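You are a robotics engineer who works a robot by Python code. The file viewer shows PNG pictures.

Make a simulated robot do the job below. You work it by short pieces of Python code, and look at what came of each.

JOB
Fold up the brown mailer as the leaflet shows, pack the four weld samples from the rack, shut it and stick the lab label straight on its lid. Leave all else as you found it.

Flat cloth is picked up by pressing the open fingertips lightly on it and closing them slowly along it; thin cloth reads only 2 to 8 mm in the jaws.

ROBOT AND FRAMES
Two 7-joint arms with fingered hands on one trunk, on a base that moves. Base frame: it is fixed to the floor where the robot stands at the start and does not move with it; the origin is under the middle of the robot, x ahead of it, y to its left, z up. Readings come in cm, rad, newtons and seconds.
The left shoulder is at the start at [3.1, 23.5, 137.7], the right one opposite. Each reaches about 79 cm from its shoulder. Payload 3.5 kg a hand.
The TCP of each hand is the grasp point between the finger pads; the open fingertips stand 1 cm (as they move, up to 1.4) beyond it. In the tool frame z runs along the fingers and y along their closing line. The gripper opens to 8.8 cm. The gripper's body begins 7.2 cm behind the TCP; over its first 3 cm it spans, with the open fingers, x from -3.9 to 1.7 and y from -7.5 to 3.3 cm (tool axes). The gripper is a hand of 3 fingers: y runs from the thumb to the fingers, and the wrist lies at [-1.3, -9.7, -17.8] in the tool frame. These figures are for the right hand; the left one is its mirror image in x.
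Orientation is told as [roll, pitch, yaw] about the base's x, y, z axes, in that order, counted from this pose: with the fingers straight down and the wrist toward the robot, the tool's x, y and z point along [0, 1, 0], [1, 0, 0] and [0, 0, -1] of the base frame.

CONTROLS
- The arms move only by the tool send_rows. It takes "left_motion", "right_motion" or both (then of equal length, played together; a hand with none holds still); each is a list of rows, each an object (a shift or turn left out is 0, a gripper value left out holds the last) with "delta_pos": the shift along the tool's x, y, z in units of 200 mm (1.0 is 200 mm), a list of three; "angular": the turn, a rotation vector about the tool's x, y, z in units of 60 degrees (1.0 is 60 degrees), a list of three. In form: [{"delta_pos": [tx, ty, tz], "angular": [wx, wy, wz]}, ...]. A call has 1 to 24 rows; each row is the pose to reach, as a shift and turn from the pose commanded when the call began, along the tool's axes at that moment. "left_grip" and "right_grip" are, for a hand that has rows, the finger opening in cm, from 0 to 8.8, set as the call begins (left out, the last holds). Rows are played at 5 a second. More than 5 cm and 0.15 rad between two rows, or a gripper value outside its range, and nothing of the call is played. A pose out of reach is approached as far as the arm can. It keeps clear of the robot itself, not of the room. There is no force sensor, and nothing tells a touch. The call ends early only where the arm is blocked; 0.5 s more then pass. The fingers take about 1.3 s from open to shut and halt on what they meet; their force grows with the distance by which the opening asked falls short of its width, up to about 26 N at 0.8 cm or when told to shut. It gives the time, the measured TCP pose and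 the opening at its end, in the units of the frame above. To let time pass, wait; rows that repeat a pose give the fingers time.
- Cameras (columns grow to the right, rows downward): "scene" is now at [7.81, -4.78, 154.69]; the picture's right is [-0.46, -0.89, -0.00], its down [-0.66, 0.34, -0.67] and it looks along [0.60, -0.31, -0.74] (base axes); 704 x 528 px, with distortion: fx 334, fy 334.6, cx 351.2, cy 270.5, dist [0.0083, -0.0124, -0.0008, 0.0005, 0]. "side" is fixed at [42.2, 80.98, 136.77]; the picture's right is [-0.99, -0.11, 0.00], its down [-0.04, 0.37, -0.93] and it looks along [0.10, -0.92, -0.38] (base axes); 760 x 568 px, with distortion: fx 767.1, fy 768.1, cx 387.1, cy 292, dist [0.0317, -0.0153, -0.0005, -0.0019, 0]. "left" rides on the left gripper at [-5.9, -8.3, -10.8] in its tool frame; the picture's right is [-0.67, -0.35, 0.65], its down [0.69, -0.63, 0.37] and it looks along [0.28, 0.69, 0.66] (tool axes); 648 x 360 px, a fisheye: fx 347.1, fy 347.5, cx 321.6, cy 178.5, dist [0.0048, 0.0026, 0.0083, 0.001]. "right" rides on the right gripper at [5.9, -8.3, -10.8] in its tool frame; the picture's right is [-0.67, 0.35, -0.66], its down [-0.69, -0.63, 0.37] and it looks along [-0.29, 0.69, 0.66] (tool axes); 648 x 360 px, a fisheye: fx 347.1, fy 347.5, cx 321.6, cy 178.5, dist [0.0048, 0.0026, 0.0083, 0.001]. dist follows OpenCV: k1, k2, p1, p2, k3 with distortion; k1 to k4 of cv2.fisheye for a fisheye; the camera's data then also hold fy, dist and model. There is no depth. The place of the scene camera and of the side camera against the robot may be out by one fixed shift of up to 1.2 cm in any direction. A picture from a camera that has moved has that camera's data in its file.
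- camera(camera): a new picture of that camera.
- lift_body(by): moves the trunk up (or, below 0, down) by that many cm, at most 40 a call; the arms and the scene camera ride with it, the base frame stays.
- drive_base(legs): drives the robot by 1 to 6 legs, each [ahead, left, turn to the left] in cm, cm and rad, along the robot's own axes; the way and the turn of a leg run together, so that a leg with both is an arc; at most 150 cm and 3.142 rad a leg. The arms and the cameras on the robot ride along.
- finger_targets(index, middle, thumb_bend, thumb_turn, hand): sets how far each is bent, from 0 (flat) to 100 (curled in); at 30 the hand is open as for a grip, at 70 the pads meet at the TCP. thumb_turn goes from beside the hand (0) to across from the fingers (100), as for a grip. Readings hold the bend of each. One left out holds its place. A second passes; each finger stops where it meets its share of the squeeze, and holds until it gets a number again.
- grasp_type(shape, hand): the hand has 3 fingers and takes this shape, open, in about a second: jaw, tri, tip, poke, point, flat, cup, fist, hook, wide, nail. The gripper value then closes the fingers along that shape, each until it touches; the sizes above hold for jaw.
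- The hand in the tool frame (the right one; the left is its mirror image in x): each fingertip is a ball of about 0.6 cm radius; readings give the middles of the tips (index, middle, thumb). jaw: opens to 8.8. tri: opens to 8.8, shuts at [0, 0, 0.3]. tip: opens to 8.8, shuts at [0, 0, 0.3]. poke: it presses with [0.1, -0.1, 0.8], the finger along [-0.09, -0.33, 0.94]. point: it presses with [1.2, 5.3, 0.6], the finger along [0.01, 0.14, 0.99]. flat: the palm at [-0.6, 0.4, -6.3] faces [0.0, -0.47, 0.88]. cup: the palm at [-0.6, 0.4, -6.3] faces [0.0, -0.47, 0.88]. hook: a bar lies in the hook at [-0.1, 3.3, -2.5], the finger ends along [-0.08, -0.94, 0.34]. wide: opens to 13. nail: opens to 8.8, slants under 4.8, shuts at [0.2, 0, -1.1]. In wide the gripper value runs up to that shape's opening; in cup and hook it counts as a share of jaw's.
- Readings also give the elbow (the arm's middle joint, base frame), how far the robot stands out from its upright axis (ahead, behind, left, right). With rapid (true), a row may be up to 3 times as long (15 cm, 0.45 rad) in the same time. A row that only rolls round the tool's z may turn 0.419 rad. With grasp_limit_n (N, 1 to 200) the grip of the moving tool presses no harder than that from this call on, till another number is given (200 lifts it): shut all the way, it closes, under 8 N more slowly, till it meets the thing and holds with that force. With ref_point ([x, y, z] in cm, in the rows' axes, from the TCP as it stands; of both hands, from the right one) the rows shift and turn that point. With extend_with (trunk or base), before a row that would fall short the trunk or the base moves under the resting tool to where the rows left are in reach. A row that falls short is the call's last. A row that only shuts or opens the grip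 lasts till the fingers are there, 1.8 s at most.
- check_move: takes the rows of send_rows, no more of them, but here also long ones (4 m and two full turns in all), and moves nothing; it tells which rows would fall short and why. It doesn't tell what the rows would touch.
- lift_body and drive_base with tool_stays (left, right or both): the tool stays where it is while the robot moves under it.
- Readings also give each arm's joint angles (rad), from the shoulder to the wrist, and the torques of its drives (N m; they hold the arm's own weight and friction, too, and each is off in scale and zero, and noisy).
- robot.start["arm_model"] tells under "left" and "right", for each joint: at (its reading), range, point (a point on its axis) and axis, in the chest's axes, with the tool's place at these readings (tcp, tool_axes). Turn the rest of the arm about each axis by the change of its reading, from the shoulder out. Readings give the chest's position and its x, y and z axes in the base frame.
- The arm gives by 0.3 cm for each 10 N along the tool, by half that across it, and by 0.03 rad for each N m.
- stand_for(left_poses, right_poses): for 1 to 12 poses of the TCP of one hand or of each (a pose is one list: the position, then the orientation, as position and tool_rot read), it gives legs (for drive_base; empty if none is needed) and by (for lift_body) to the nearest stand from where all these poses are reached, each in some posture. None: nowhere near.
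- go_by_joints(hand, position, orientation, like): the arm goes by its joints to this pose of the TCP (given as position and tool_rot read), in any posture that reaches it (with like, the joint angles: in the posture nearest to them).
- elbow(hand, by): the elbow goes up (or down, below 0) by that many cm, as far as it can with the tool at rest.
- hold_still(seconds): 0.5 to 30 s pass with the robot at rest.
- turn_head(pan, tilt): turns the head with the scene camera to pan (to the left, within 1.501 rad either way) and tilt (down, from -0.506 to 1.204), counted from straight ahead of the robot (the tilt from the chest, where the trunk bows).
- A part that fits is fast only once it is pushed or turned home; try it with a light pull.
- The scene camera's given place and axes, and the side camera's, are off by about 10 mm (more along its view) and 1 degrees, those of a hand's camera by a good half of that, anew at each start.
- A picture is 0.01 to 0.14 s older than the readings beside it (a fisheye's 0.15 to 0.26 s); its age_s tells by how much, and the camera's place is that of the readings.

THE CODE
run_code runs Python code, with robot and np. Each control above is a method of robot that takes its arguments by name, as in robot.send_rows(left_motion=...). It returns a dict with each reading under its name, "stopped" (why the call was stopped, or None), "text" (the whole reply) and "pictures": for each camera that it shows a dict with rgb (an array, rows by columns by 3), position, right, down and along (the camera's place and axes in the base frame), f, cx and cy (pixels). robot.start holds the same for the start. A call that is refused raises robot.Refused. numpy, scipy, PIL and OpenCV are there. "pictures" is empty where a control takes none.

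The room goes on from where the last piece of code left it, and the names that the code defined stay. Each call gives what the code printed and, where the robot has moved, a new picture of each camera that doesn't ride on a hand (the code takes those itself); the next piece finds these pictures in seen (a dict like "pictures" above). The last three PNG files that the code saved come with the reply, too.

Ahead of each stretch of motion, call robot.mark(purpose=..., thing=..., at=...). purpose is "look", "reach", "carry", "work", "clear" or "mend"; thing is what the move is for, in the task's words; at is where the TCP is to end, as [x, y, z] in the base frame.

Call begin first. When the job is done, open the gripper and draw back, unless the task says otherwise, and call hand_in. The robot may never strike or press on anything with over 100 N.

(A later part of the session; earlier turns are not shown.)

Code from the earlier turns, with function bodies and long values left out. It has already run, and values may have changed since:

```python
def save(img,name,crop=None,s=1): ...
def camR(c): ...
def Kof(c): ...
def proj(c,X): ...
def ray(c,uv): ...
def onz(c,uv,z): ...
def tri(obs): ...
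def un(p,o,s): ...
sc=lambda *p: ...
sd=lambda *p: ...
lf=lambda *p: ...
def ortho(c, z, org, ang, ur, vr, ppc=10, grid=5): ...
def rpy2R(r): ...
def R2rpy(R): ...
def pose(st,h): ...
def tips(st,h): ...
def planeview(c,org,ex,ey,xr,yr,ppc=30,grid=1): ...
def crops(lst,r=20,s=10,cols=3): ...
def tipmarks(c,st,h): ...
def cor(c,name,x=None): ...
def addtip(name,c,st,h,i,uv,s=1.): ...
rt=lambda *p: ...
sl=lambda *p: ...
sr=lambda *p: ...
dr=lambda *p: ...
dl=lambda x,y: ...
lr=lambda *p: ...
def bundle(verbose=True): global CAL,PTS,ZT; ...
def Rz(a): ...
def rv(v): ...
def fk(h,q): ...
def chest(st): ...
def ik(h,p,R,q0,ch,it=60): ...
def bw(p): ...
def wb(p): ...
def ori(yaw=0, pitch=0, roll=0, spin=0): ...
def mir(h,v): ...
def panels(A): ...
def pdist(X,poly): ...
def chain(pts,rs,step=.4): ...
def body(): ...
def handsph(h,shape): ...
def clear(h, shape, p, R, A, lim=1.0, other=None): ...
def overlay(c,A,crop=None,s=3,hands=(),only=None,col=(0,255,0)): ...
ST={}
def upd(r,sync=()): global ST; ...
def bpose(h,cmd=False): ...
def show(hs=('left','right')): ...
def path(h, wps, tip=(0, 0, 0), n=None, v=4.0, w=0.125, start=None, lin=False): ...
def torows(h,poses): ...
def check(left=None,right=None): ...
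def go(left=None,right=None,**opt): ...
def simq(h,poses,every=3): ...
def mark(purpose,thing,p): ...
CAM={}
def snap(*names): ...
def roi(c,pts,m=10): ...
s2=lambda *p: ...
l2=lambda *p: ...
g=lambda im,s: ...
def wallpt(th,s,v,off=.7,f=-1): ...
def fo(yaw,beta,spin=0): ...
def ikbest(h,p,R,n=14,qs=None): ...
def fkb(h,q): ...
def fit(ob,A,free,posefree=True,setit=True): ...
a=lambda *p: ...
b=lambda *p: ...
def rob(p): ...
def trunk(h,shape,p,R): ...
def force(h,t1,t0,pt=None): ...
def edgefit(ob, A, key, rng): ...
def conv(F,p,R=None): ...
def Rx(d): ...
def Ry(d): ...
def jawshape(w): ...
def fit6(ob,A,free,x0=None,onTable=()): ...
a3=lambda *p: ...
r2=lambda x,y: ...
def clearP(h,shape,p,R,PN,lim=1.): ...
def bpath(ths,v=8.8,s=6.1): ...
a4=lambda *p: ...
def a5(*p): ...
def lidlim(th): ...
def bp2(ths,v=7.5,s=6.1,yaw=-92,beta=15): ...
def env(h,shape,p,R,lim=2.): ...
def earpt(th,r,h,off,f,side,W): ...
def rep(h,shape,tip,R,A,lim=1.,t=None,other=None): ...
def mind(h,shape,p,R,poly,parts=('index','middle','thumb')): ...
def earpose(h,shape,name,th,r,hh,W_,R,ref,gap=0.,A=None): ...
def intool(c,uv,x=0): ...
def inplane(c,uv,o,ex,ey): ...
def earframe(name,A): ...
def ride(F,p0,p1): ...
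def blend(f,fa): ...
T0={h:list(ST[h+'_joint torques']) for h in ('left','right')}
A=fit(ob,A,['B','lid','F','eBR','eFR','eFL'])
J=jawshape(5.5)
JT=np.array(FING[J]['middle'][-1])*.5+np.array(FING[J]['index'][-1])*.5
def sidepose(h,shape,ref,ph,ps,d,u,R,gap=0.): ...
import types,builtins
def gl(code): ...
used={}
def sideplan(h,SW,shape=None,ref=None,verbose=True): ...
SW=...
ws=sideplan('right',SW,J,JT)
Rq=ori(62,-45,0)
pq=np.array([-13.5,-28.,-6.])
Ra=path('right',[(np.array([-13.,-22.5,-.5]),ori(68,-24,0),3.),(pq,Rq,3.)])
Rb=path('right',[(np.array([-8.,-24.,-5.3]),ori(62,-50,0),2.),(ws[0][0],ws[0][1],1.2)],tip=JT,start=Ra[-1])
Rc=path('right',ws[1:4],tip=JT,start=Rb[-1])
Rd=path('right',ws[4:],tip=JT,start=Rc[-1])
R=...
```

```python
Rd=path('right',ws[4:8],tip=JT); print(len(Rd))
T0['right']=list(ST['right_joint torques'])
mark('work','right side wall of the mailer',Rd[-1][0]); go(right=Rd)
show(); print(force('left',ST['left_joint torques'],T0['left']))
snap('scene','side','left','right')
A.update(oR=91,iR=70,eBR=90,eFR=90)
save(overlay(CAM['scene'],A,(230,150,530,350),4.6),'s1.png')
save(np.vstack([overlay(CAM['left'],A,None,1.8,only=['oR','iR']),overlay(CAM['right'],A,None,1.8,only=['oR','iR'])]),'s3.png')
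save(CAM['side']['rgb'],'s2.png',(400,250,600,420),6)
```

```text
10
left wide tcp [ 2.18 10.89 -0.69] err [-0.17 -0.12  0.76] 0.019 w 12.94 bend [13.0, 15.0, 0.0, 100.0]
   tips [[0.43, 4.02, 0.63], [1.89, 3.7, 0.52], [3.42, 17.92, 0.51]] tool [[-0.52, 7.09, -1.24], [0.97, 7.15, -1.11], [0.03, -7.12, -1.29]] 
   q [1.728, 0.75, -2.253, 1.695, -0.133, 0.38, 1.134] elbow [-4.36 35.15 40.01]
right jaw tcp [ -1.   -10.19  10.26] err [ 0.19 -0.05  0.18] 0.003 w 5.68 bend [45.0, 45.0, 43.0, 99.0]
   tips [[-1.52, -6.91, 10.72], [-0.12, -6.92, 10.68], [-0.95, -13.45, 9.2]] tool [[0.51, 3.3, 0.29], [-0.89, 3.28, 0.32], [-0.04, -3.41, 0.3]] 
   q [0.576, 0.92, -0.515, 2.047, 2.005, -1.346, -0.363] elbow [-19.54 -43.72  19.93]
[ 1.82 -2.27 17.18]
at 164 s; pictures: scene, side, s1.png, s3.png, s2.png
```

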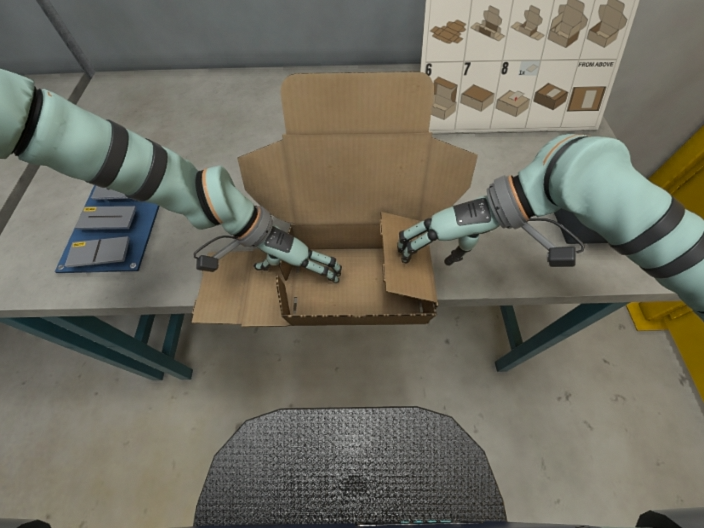

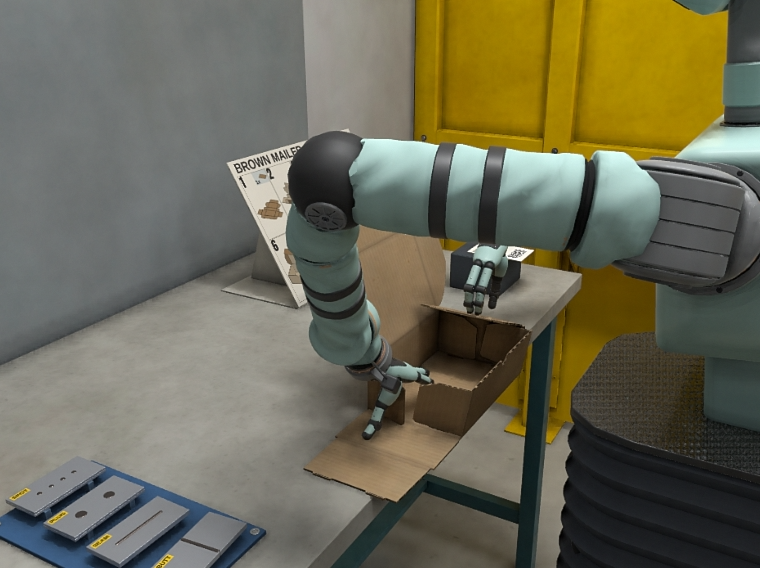

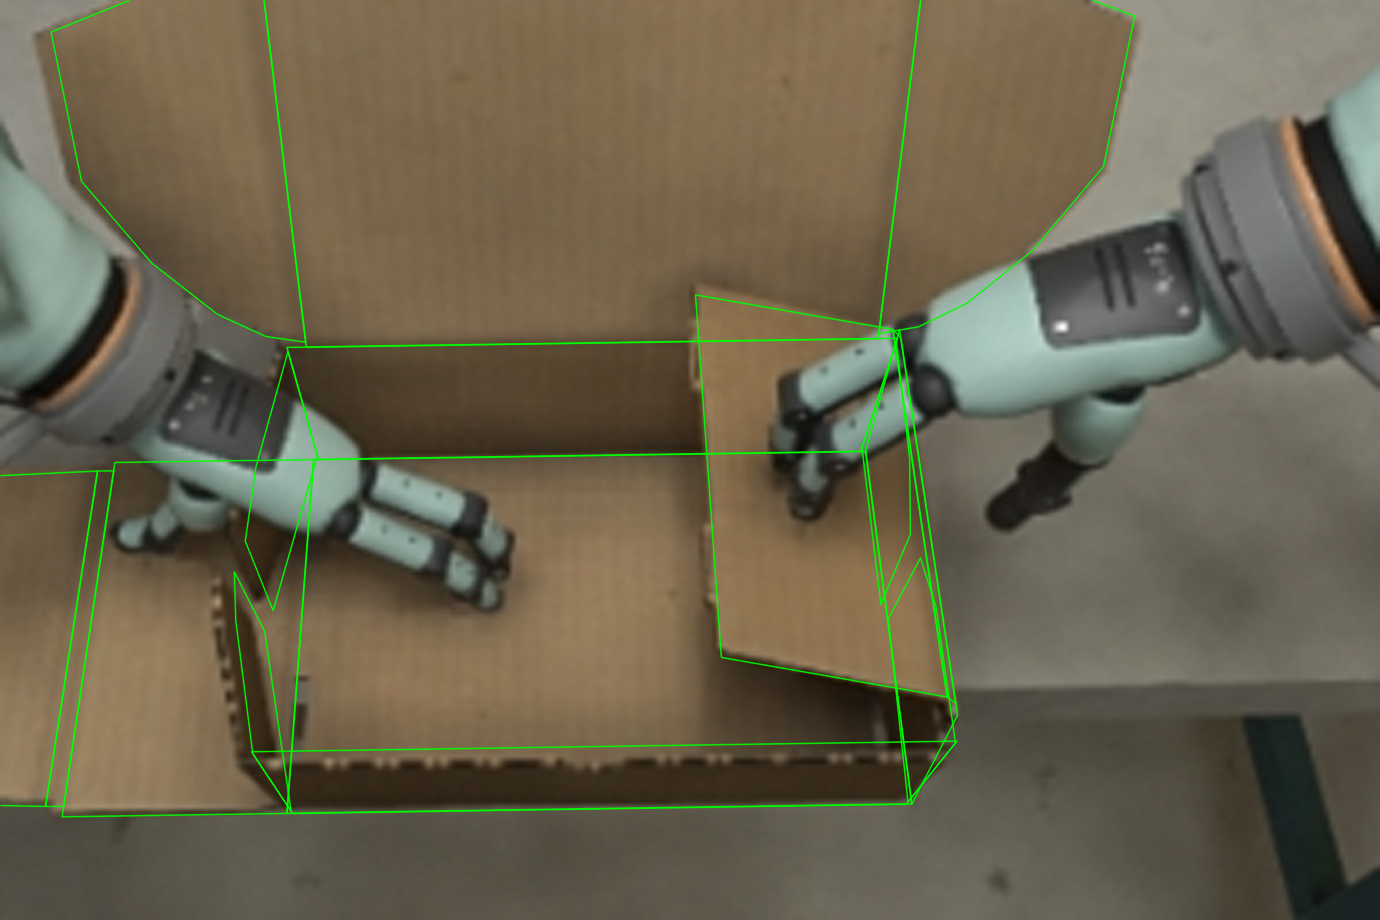

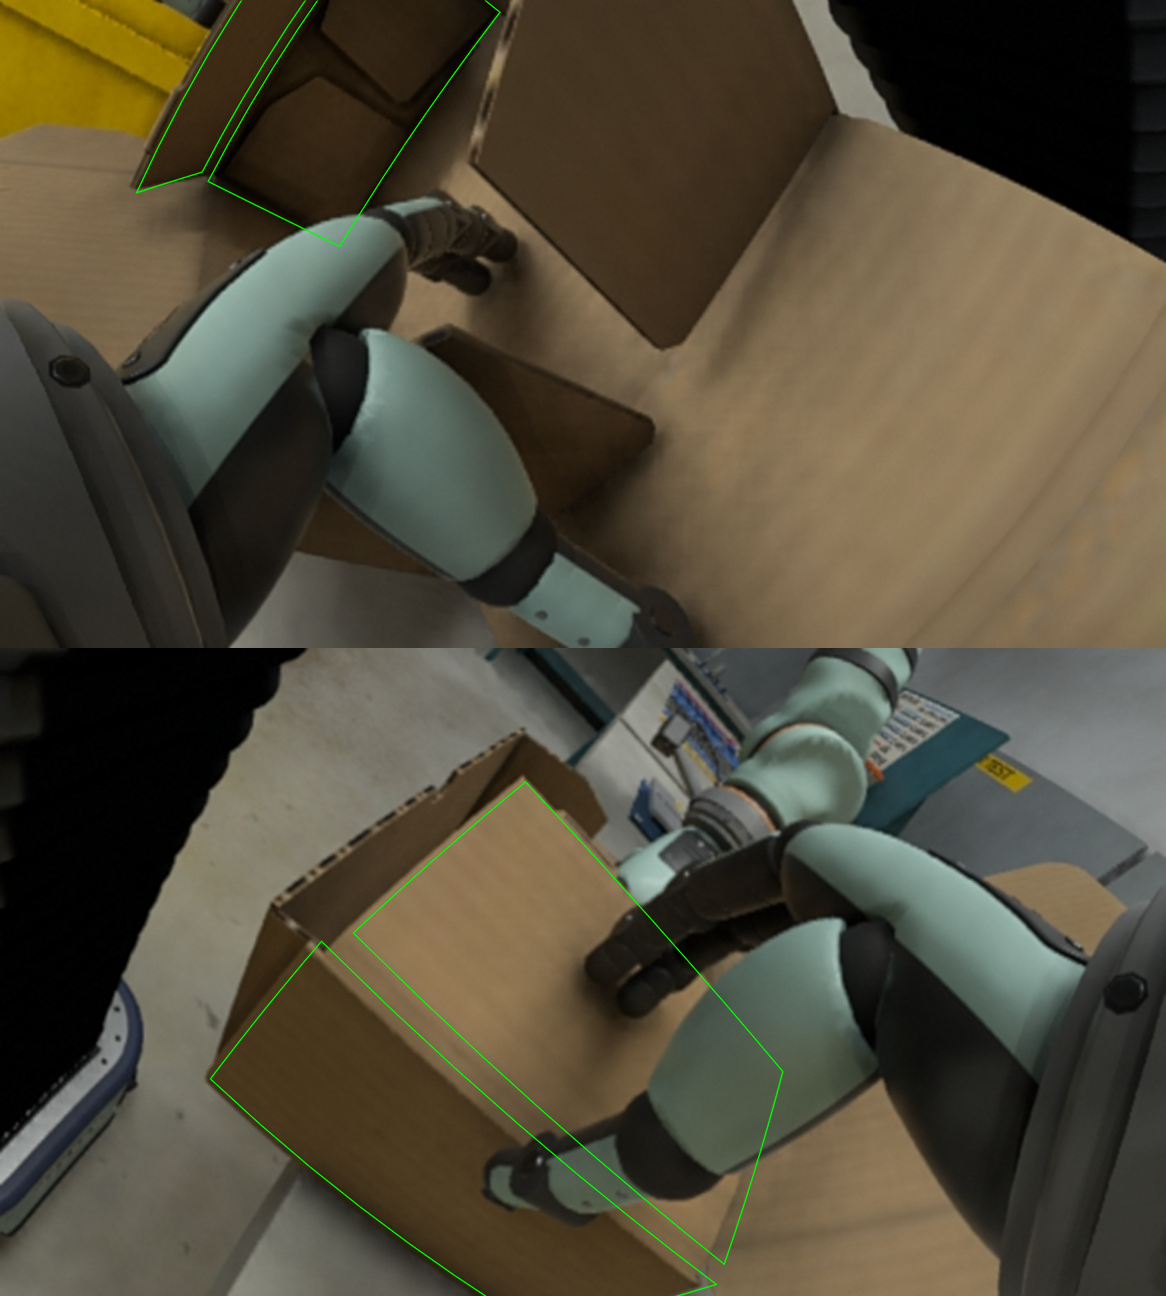

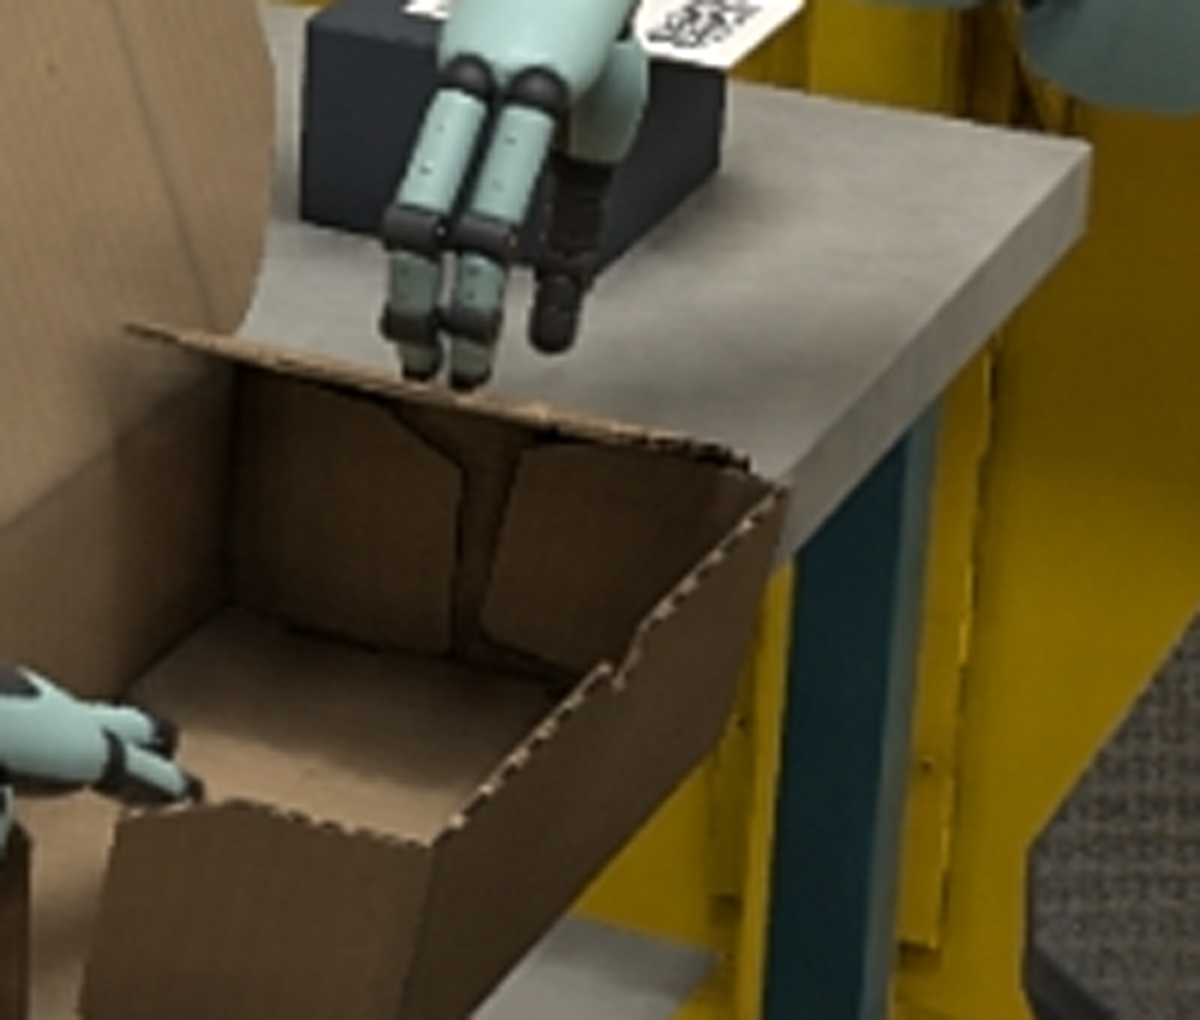

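```python
Rv=ori(90,0,0)
wz=ws[8:]+[(np.array([-1.,-6.55,3.3]),Rv,1.2)]
Rd=path('right',[(t,R,1.4) for t,R,_ in wz],tip=JT); print(len(Rd),Rd[-1][0])
mark('work','right inner wall of the mailer',Rd[-1][0]); go(right=Rd)
show(); print(force('left',ST['left_joint torques'],T0['left']))
snap('scene','side','left','right')
A.update(oR=88,iR=148,F=80)
save(overlay(CAM['scene'],A,(230,150,530,350),4.6),'s1.png')
save(np.vstack([overlay(CAM['left'],A,None,1.8,only=['oR','iR']),overlay(CAM['right'],A,None,1.8,only=['oR','iR'])]),'s3.png')
save(CAM['side']['rgb'],'s2.png',(400,250,600,420),6)
```

```text
6 [-1.19 -9.87  3.57]
left wide tcp [ 2.13 10.92 -0.67] err [-0.21 -0.09  0.78] 0.018 w 12.97 bend [13.0, 15.0, 0.0, 100.0]
   tips [[0.41, 4.04, 0.66], [1.87, 3.72, 0.54], [3.19, 17.93, 0.53]] tool [[-0.52, 7.09, -1.24], [0.97, 7.15, -1.11], [-0.13, -7.07, -1.29]] 
   q [1.728, 0.75, -2.253, 1.693, -0.131, 0.384, 1.136] elbow [-4.36 35.15 40.01]
right jaw tcp [-1.14 -9.67  3.82] err [0.05 0.19 0.25] 0.006 w 5.79 bend [44.0, 44.0, 43.0, 99.0]
   tips [[-1.71, -6.23, 3.57], [-0.24, -6.16, 3.51], [-1.09, -13.08, 3.51]] tool [[0.56, 3.44, 0.27], [-0.91, 3.51, 0.32], [-0.04, -3.41, 0.3]] 
   q [0.641, 0.857, -0.71, 1.993, 1.765, -1.393, -0.248] elbow [-17.59 -41.85  19.29]
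[ 0.75 -1.7  18.69]
at 165 s; pictures: scene, side, s1.png, s3.png, s2.png
```

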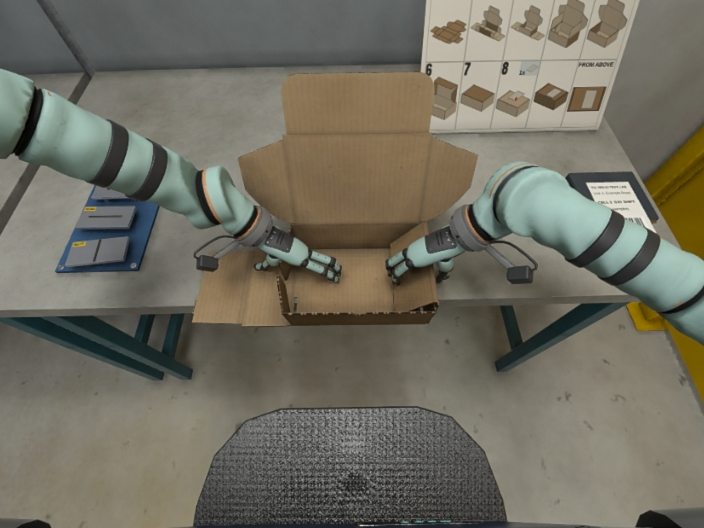

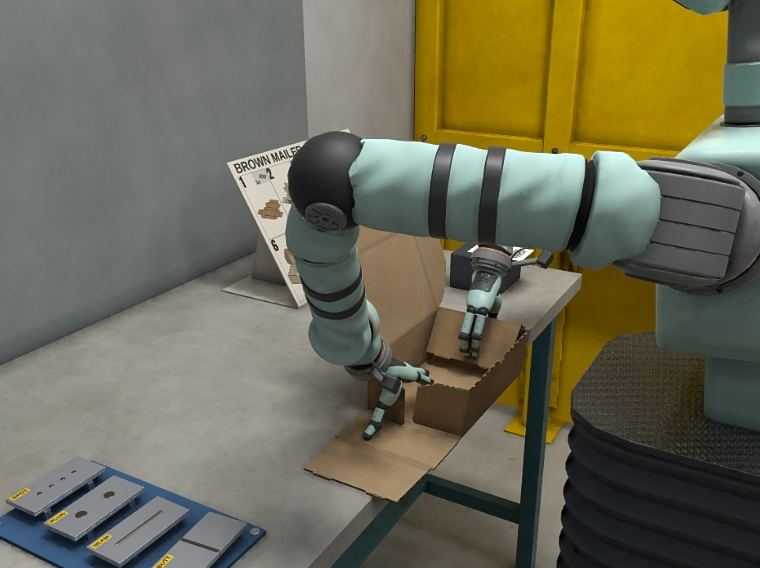

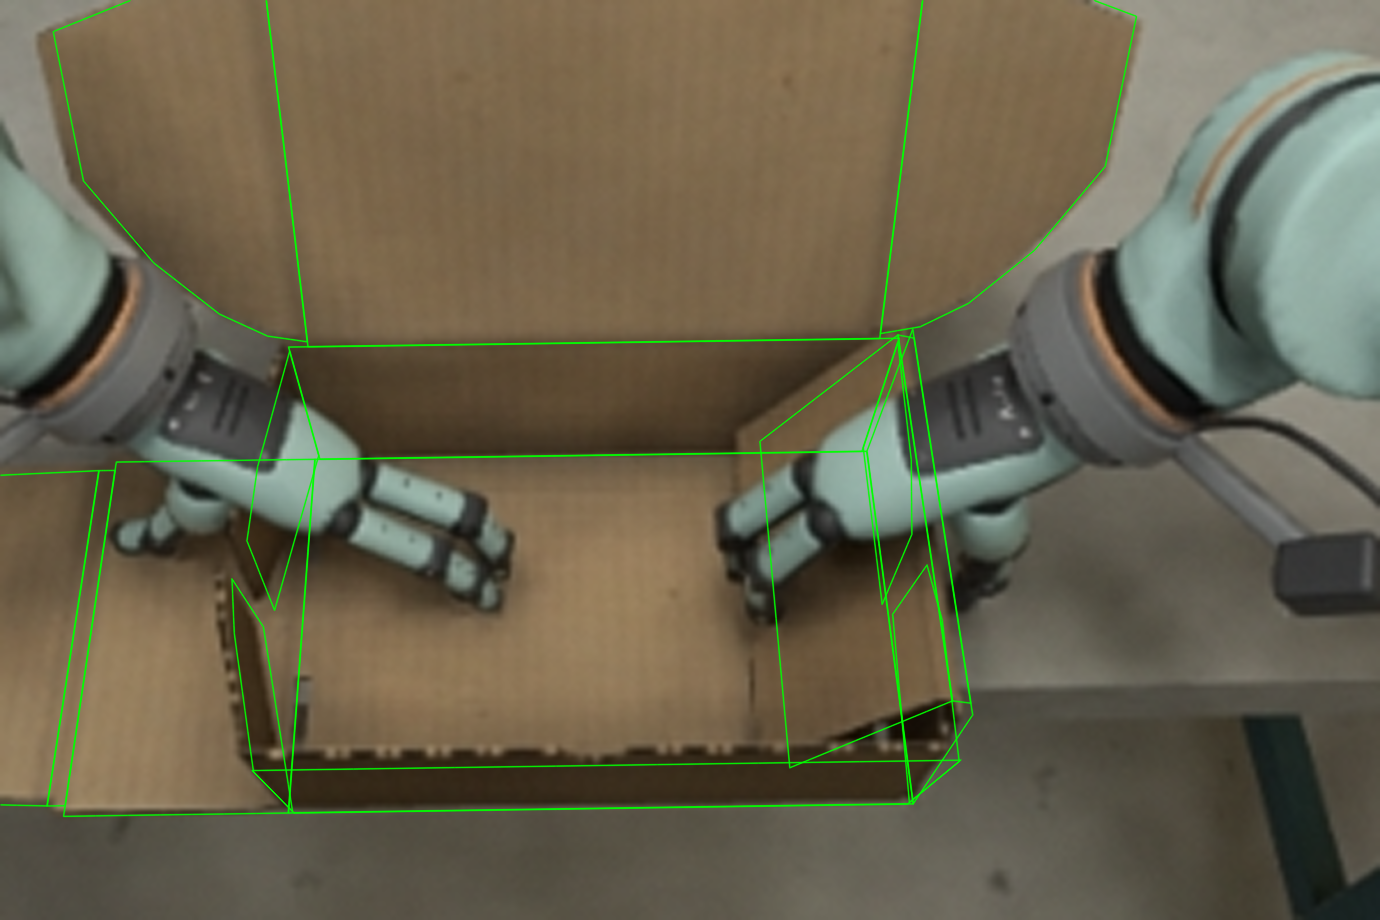

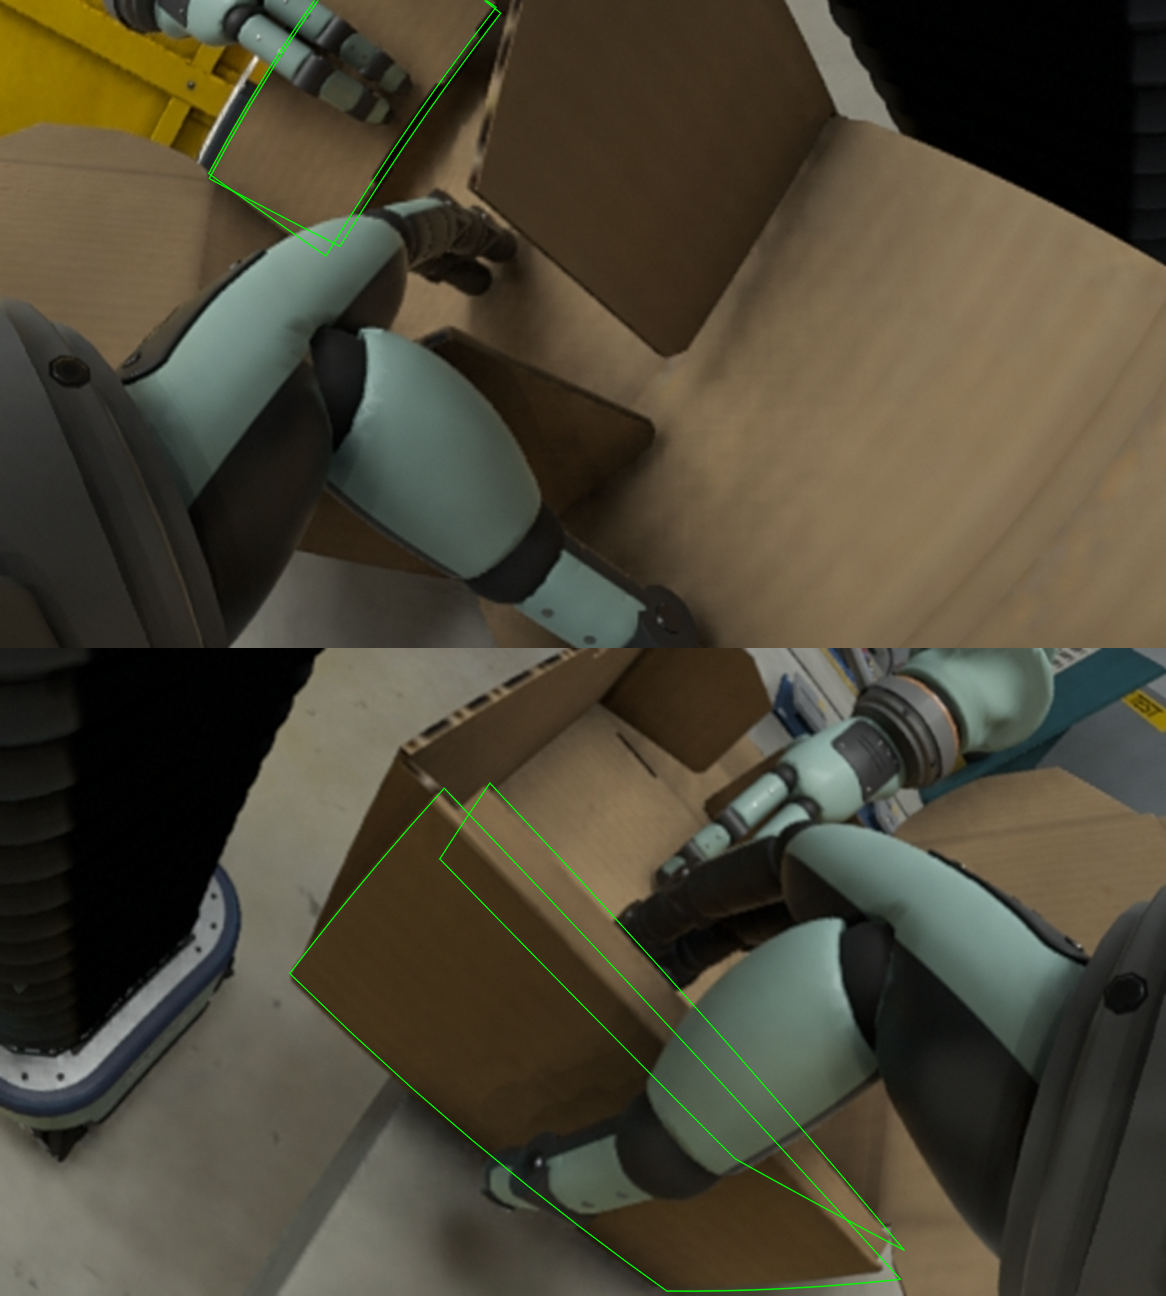

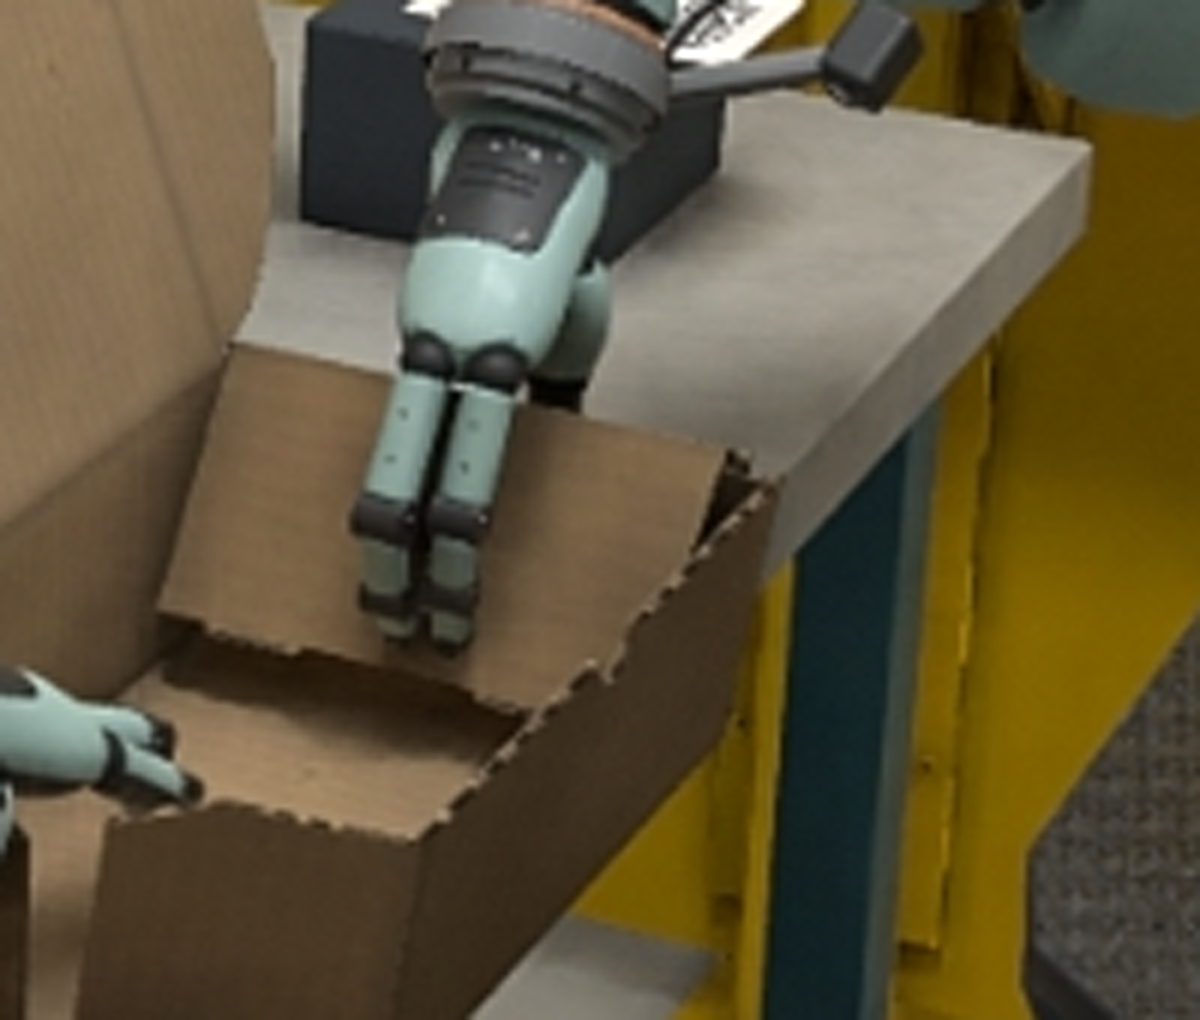

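```python
pc=np.array([-1.15,-11.0,3.3])
Rd=[(np.array([-1.17,-10.55,3.45]),Rv),(pc,Rv),(pc,Rv),(pc,Rv),(pc,Rv)]
mark('work','right inner wall of the mailer',pc); go(right=Rd,right_grip=0,grasp_limit_n=14)
show(); print(force('left',ST['left_joint torques'],T0['left']))
snap('scene','side','left','right')
A.update(oR=90,iR=180,F=83)
save(CAM['scene']['rgb'],'s1.png',(330,190,490,340),7)
save(np.vstack([CAM['left']['rgb'],CAM['right']['rgb']]),'s3.png',None,1.8)
save(CAM['side']['rgb'],'s2.png',(400,250,600,420),6)
```

```text
left wide tcp [ 2.14 10.89 -0.69] err [-0.21 -0.13  0.76] 0.018 w 13.01 bend [13.0, 15.0, 0.0, 100.0]
   tips [[0.41, 4.0, 0.64], [1.87, 3.69, 0.52], [3.48, 17.9, 0.54]] tool [[-0.52, 7.09, -1.24], [0.97, 7.15, -1.11], [0.15, -7.12, -1.32]] 
   q [1.73, 0.749, -2.253, 1.693, -0.131, 0.382, 1.138] elbow [-4.36 35.15 40.01]
right jaw tcp [ -1.02 -10.85   3.36] err [0.13 0.15 0.06] 0.007 w 5.16 bend [39.0, 39.0, 49.0, 100.0]
   tips [[-1.51, -6.94, 3.09], [-0.12, -6.91, 2.97], [-0.96, -13.11, 3.08]] tool [[0.48, 3.92, 0.29], [-0.91, 3.94, 0.4], [-0.05, -2.26, 0.27]] 
   q [0.62, 0.88, -0.695, 1.988, 1.782, -1.386, -0.288] elbow [-18.33 -42.46  19.58]
[ 1.35 -3.07 16.46]
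at 167 s; pictures: scene, side, s1.png, s3.png, s2.png
```

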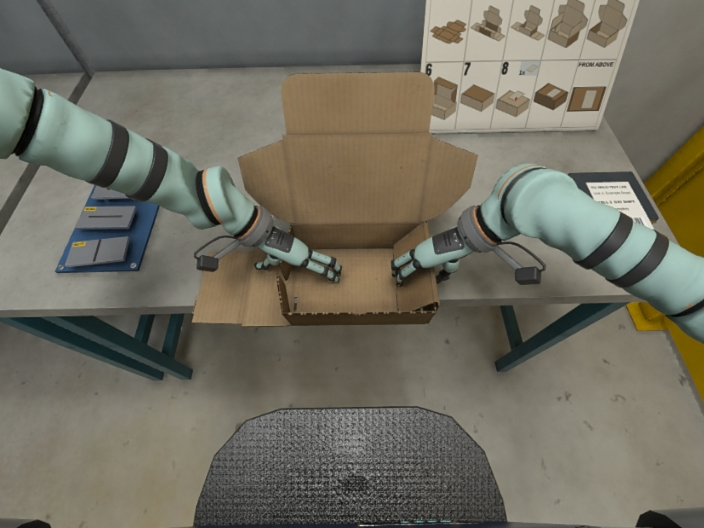

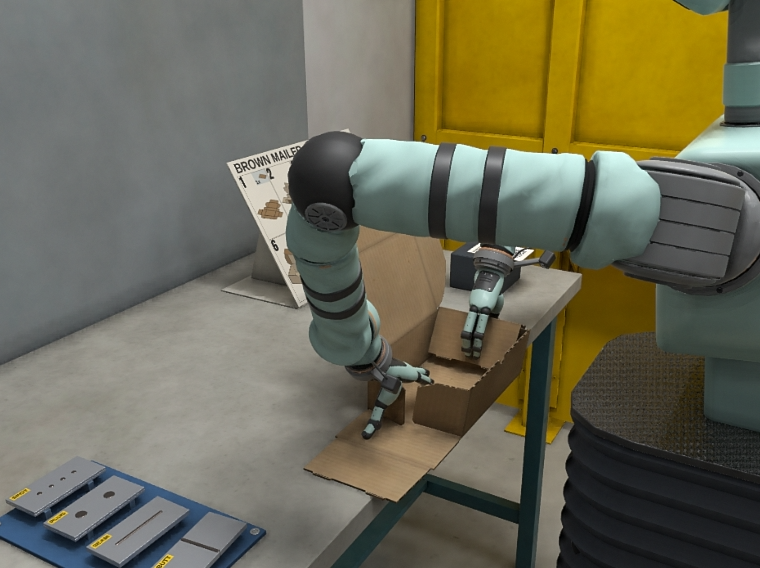

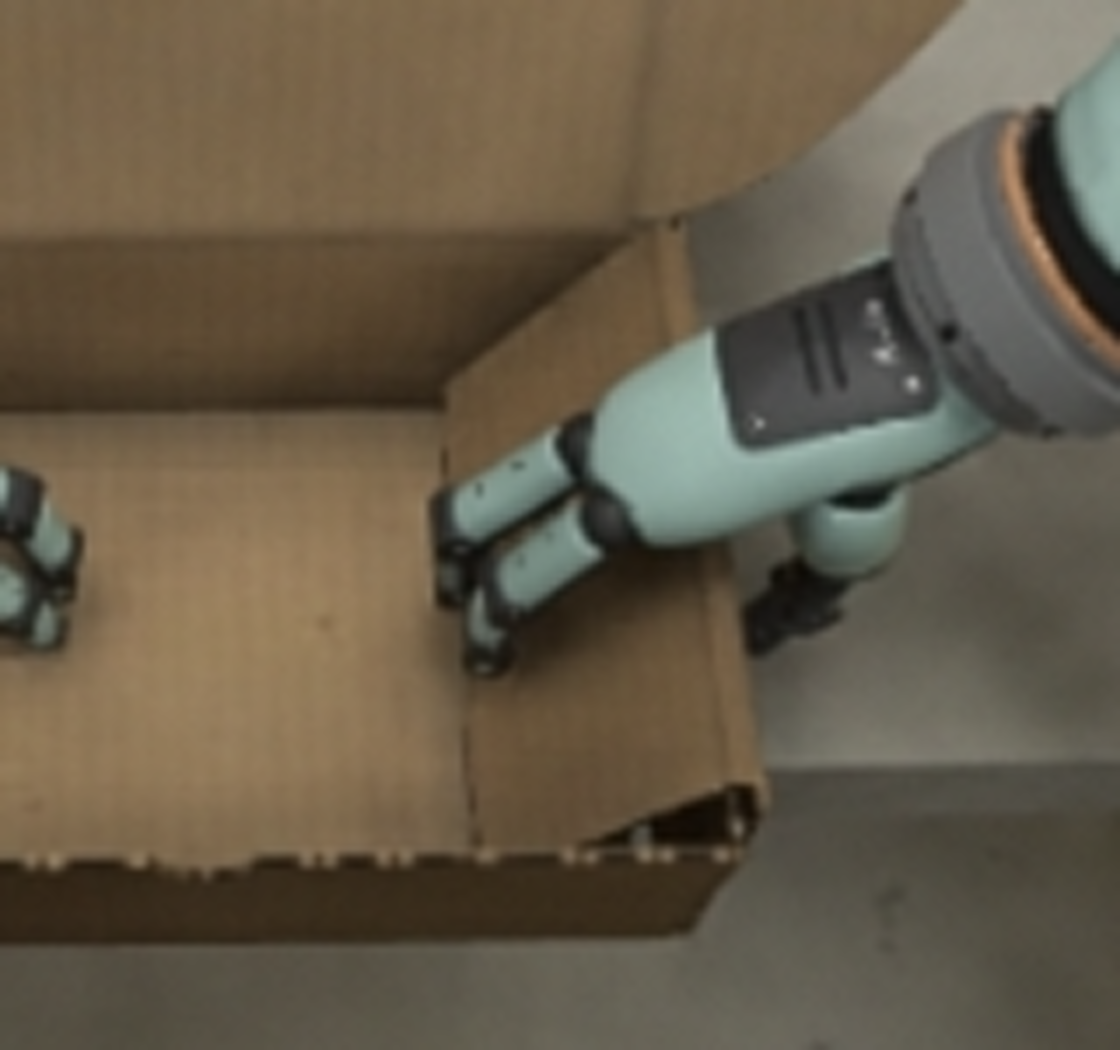

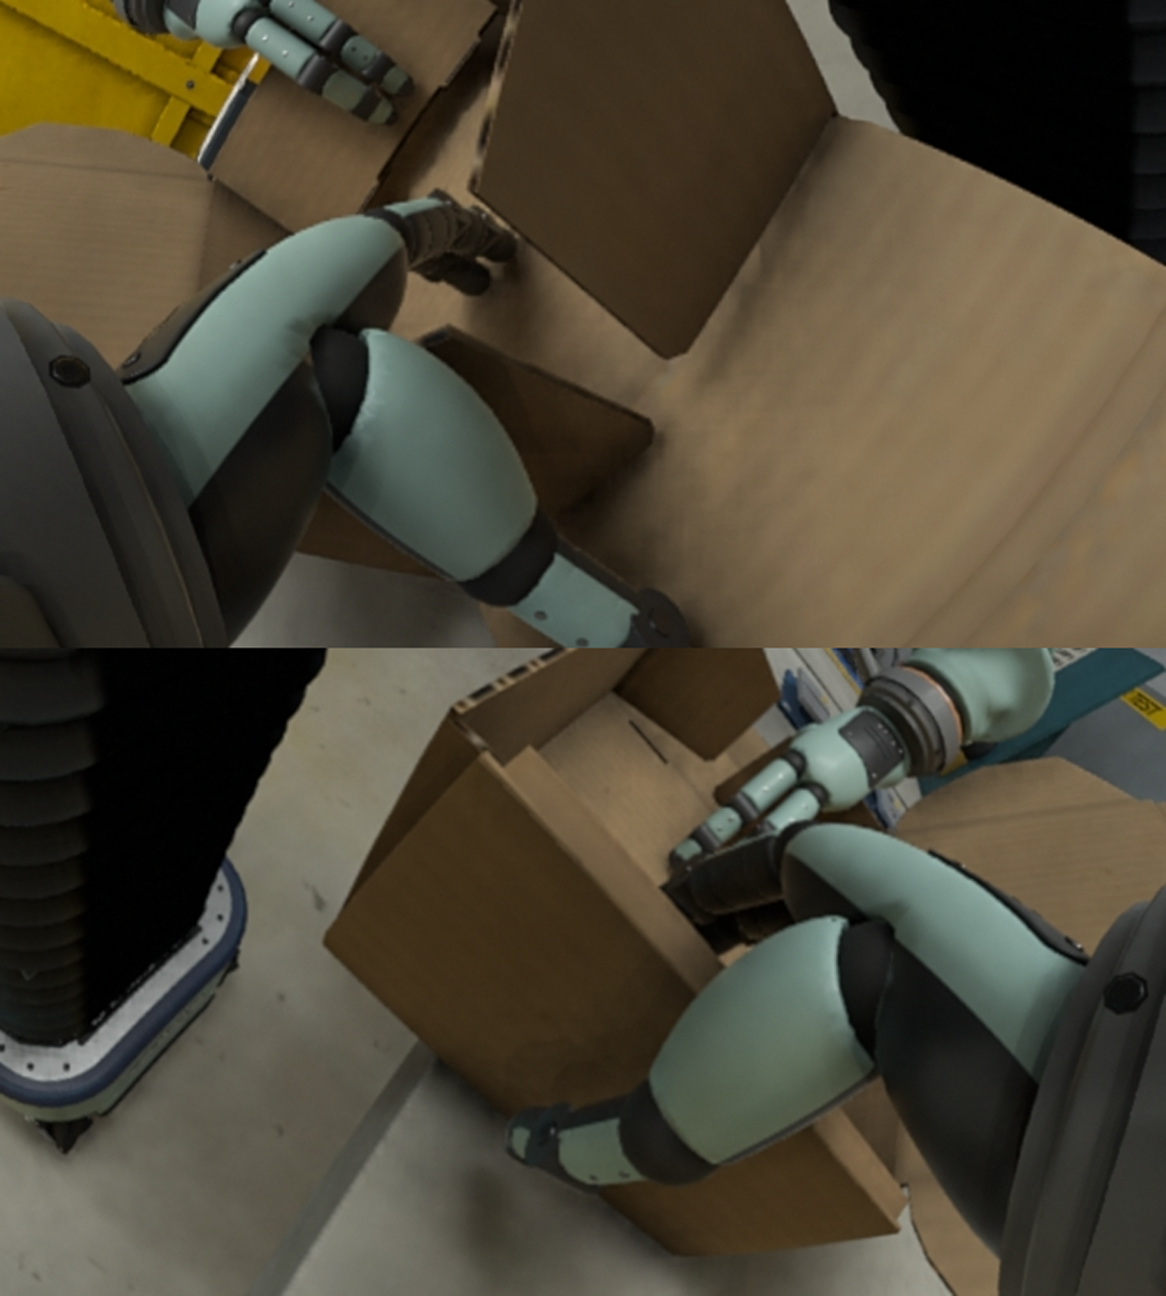

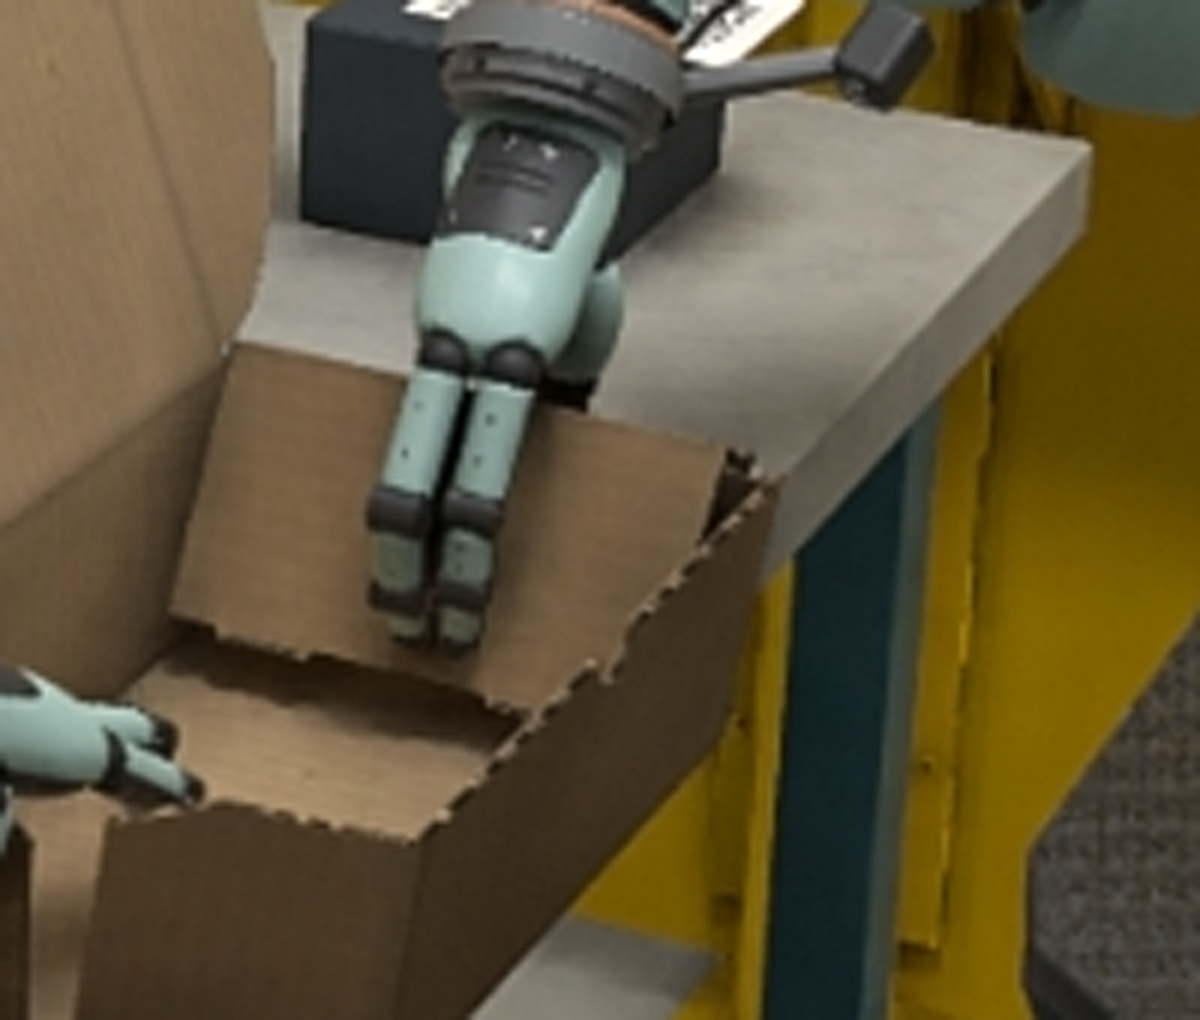

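```python
r_c=robot.camera(camera='right'); print([k for k in r_c.keys()]); print(r_c['text'][:1500])
```

```text
['stopped', 'text', 'taken', 'pictures']
taken
at 169 s; pictures: none, as the robot has not moved
```

```python
upd(robot.hold_still(seconds=.5)); show()
snap('scene','side','left','right')
save(CAM['scene']['rgb'],'s1.png',(330,190,490,340),7)
save(np.vstack([CAM['left']['rgb'],CAM['right']['rgb']]),'s3.png',None,1.8)
save(CAM['side']['rgb'],'s2.png',(400,250,600,420),6)
```

```text
left wide tcp [ 2.16 10.89 -0.69] err [-0.19 -0.12  0.76] 0.018 w 12.97 bend [13.0, 15.0, 0.0, 100.0]
   tips [[0.4, 4.02, 0.64], [1.86, 3.7, 0.52], [3.42, 17.94, 0.61]] tool [[-0.52, 7.09, -1.24], [0.97, 7.15, -1.11], [0.04, -7.14, -1.39]] 
   q [1.728, 0.75, -2.251, 1.693, -0.133, 0.382, 1.134] elbow [-4.47 34.83 39.85]
right jaw tcp [ -1.02 -10.9    3.32] err [0.13 0.1  0.02] 0.006 w 4.04 bend [40.0, 40.0, 66.0, 100.0]
   tips [[-1.48, -7.04, 2.99], [-0.12, -6.96, 2.93], [-1.07, -11.86, 3.17]] tool [[0.45, 3.86, 0.35], [-0.91, 3.94, 0.4], [0.05, -0.96, 0.15]] 
   q [0.618, 0.881, -0.696, 1.988, 1.782, -1.386, -0.288] elbow [-18.33 -42.46  19.58]
at 169 s; pictures: scene, side, s1.png, s3.png, s2.png
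```

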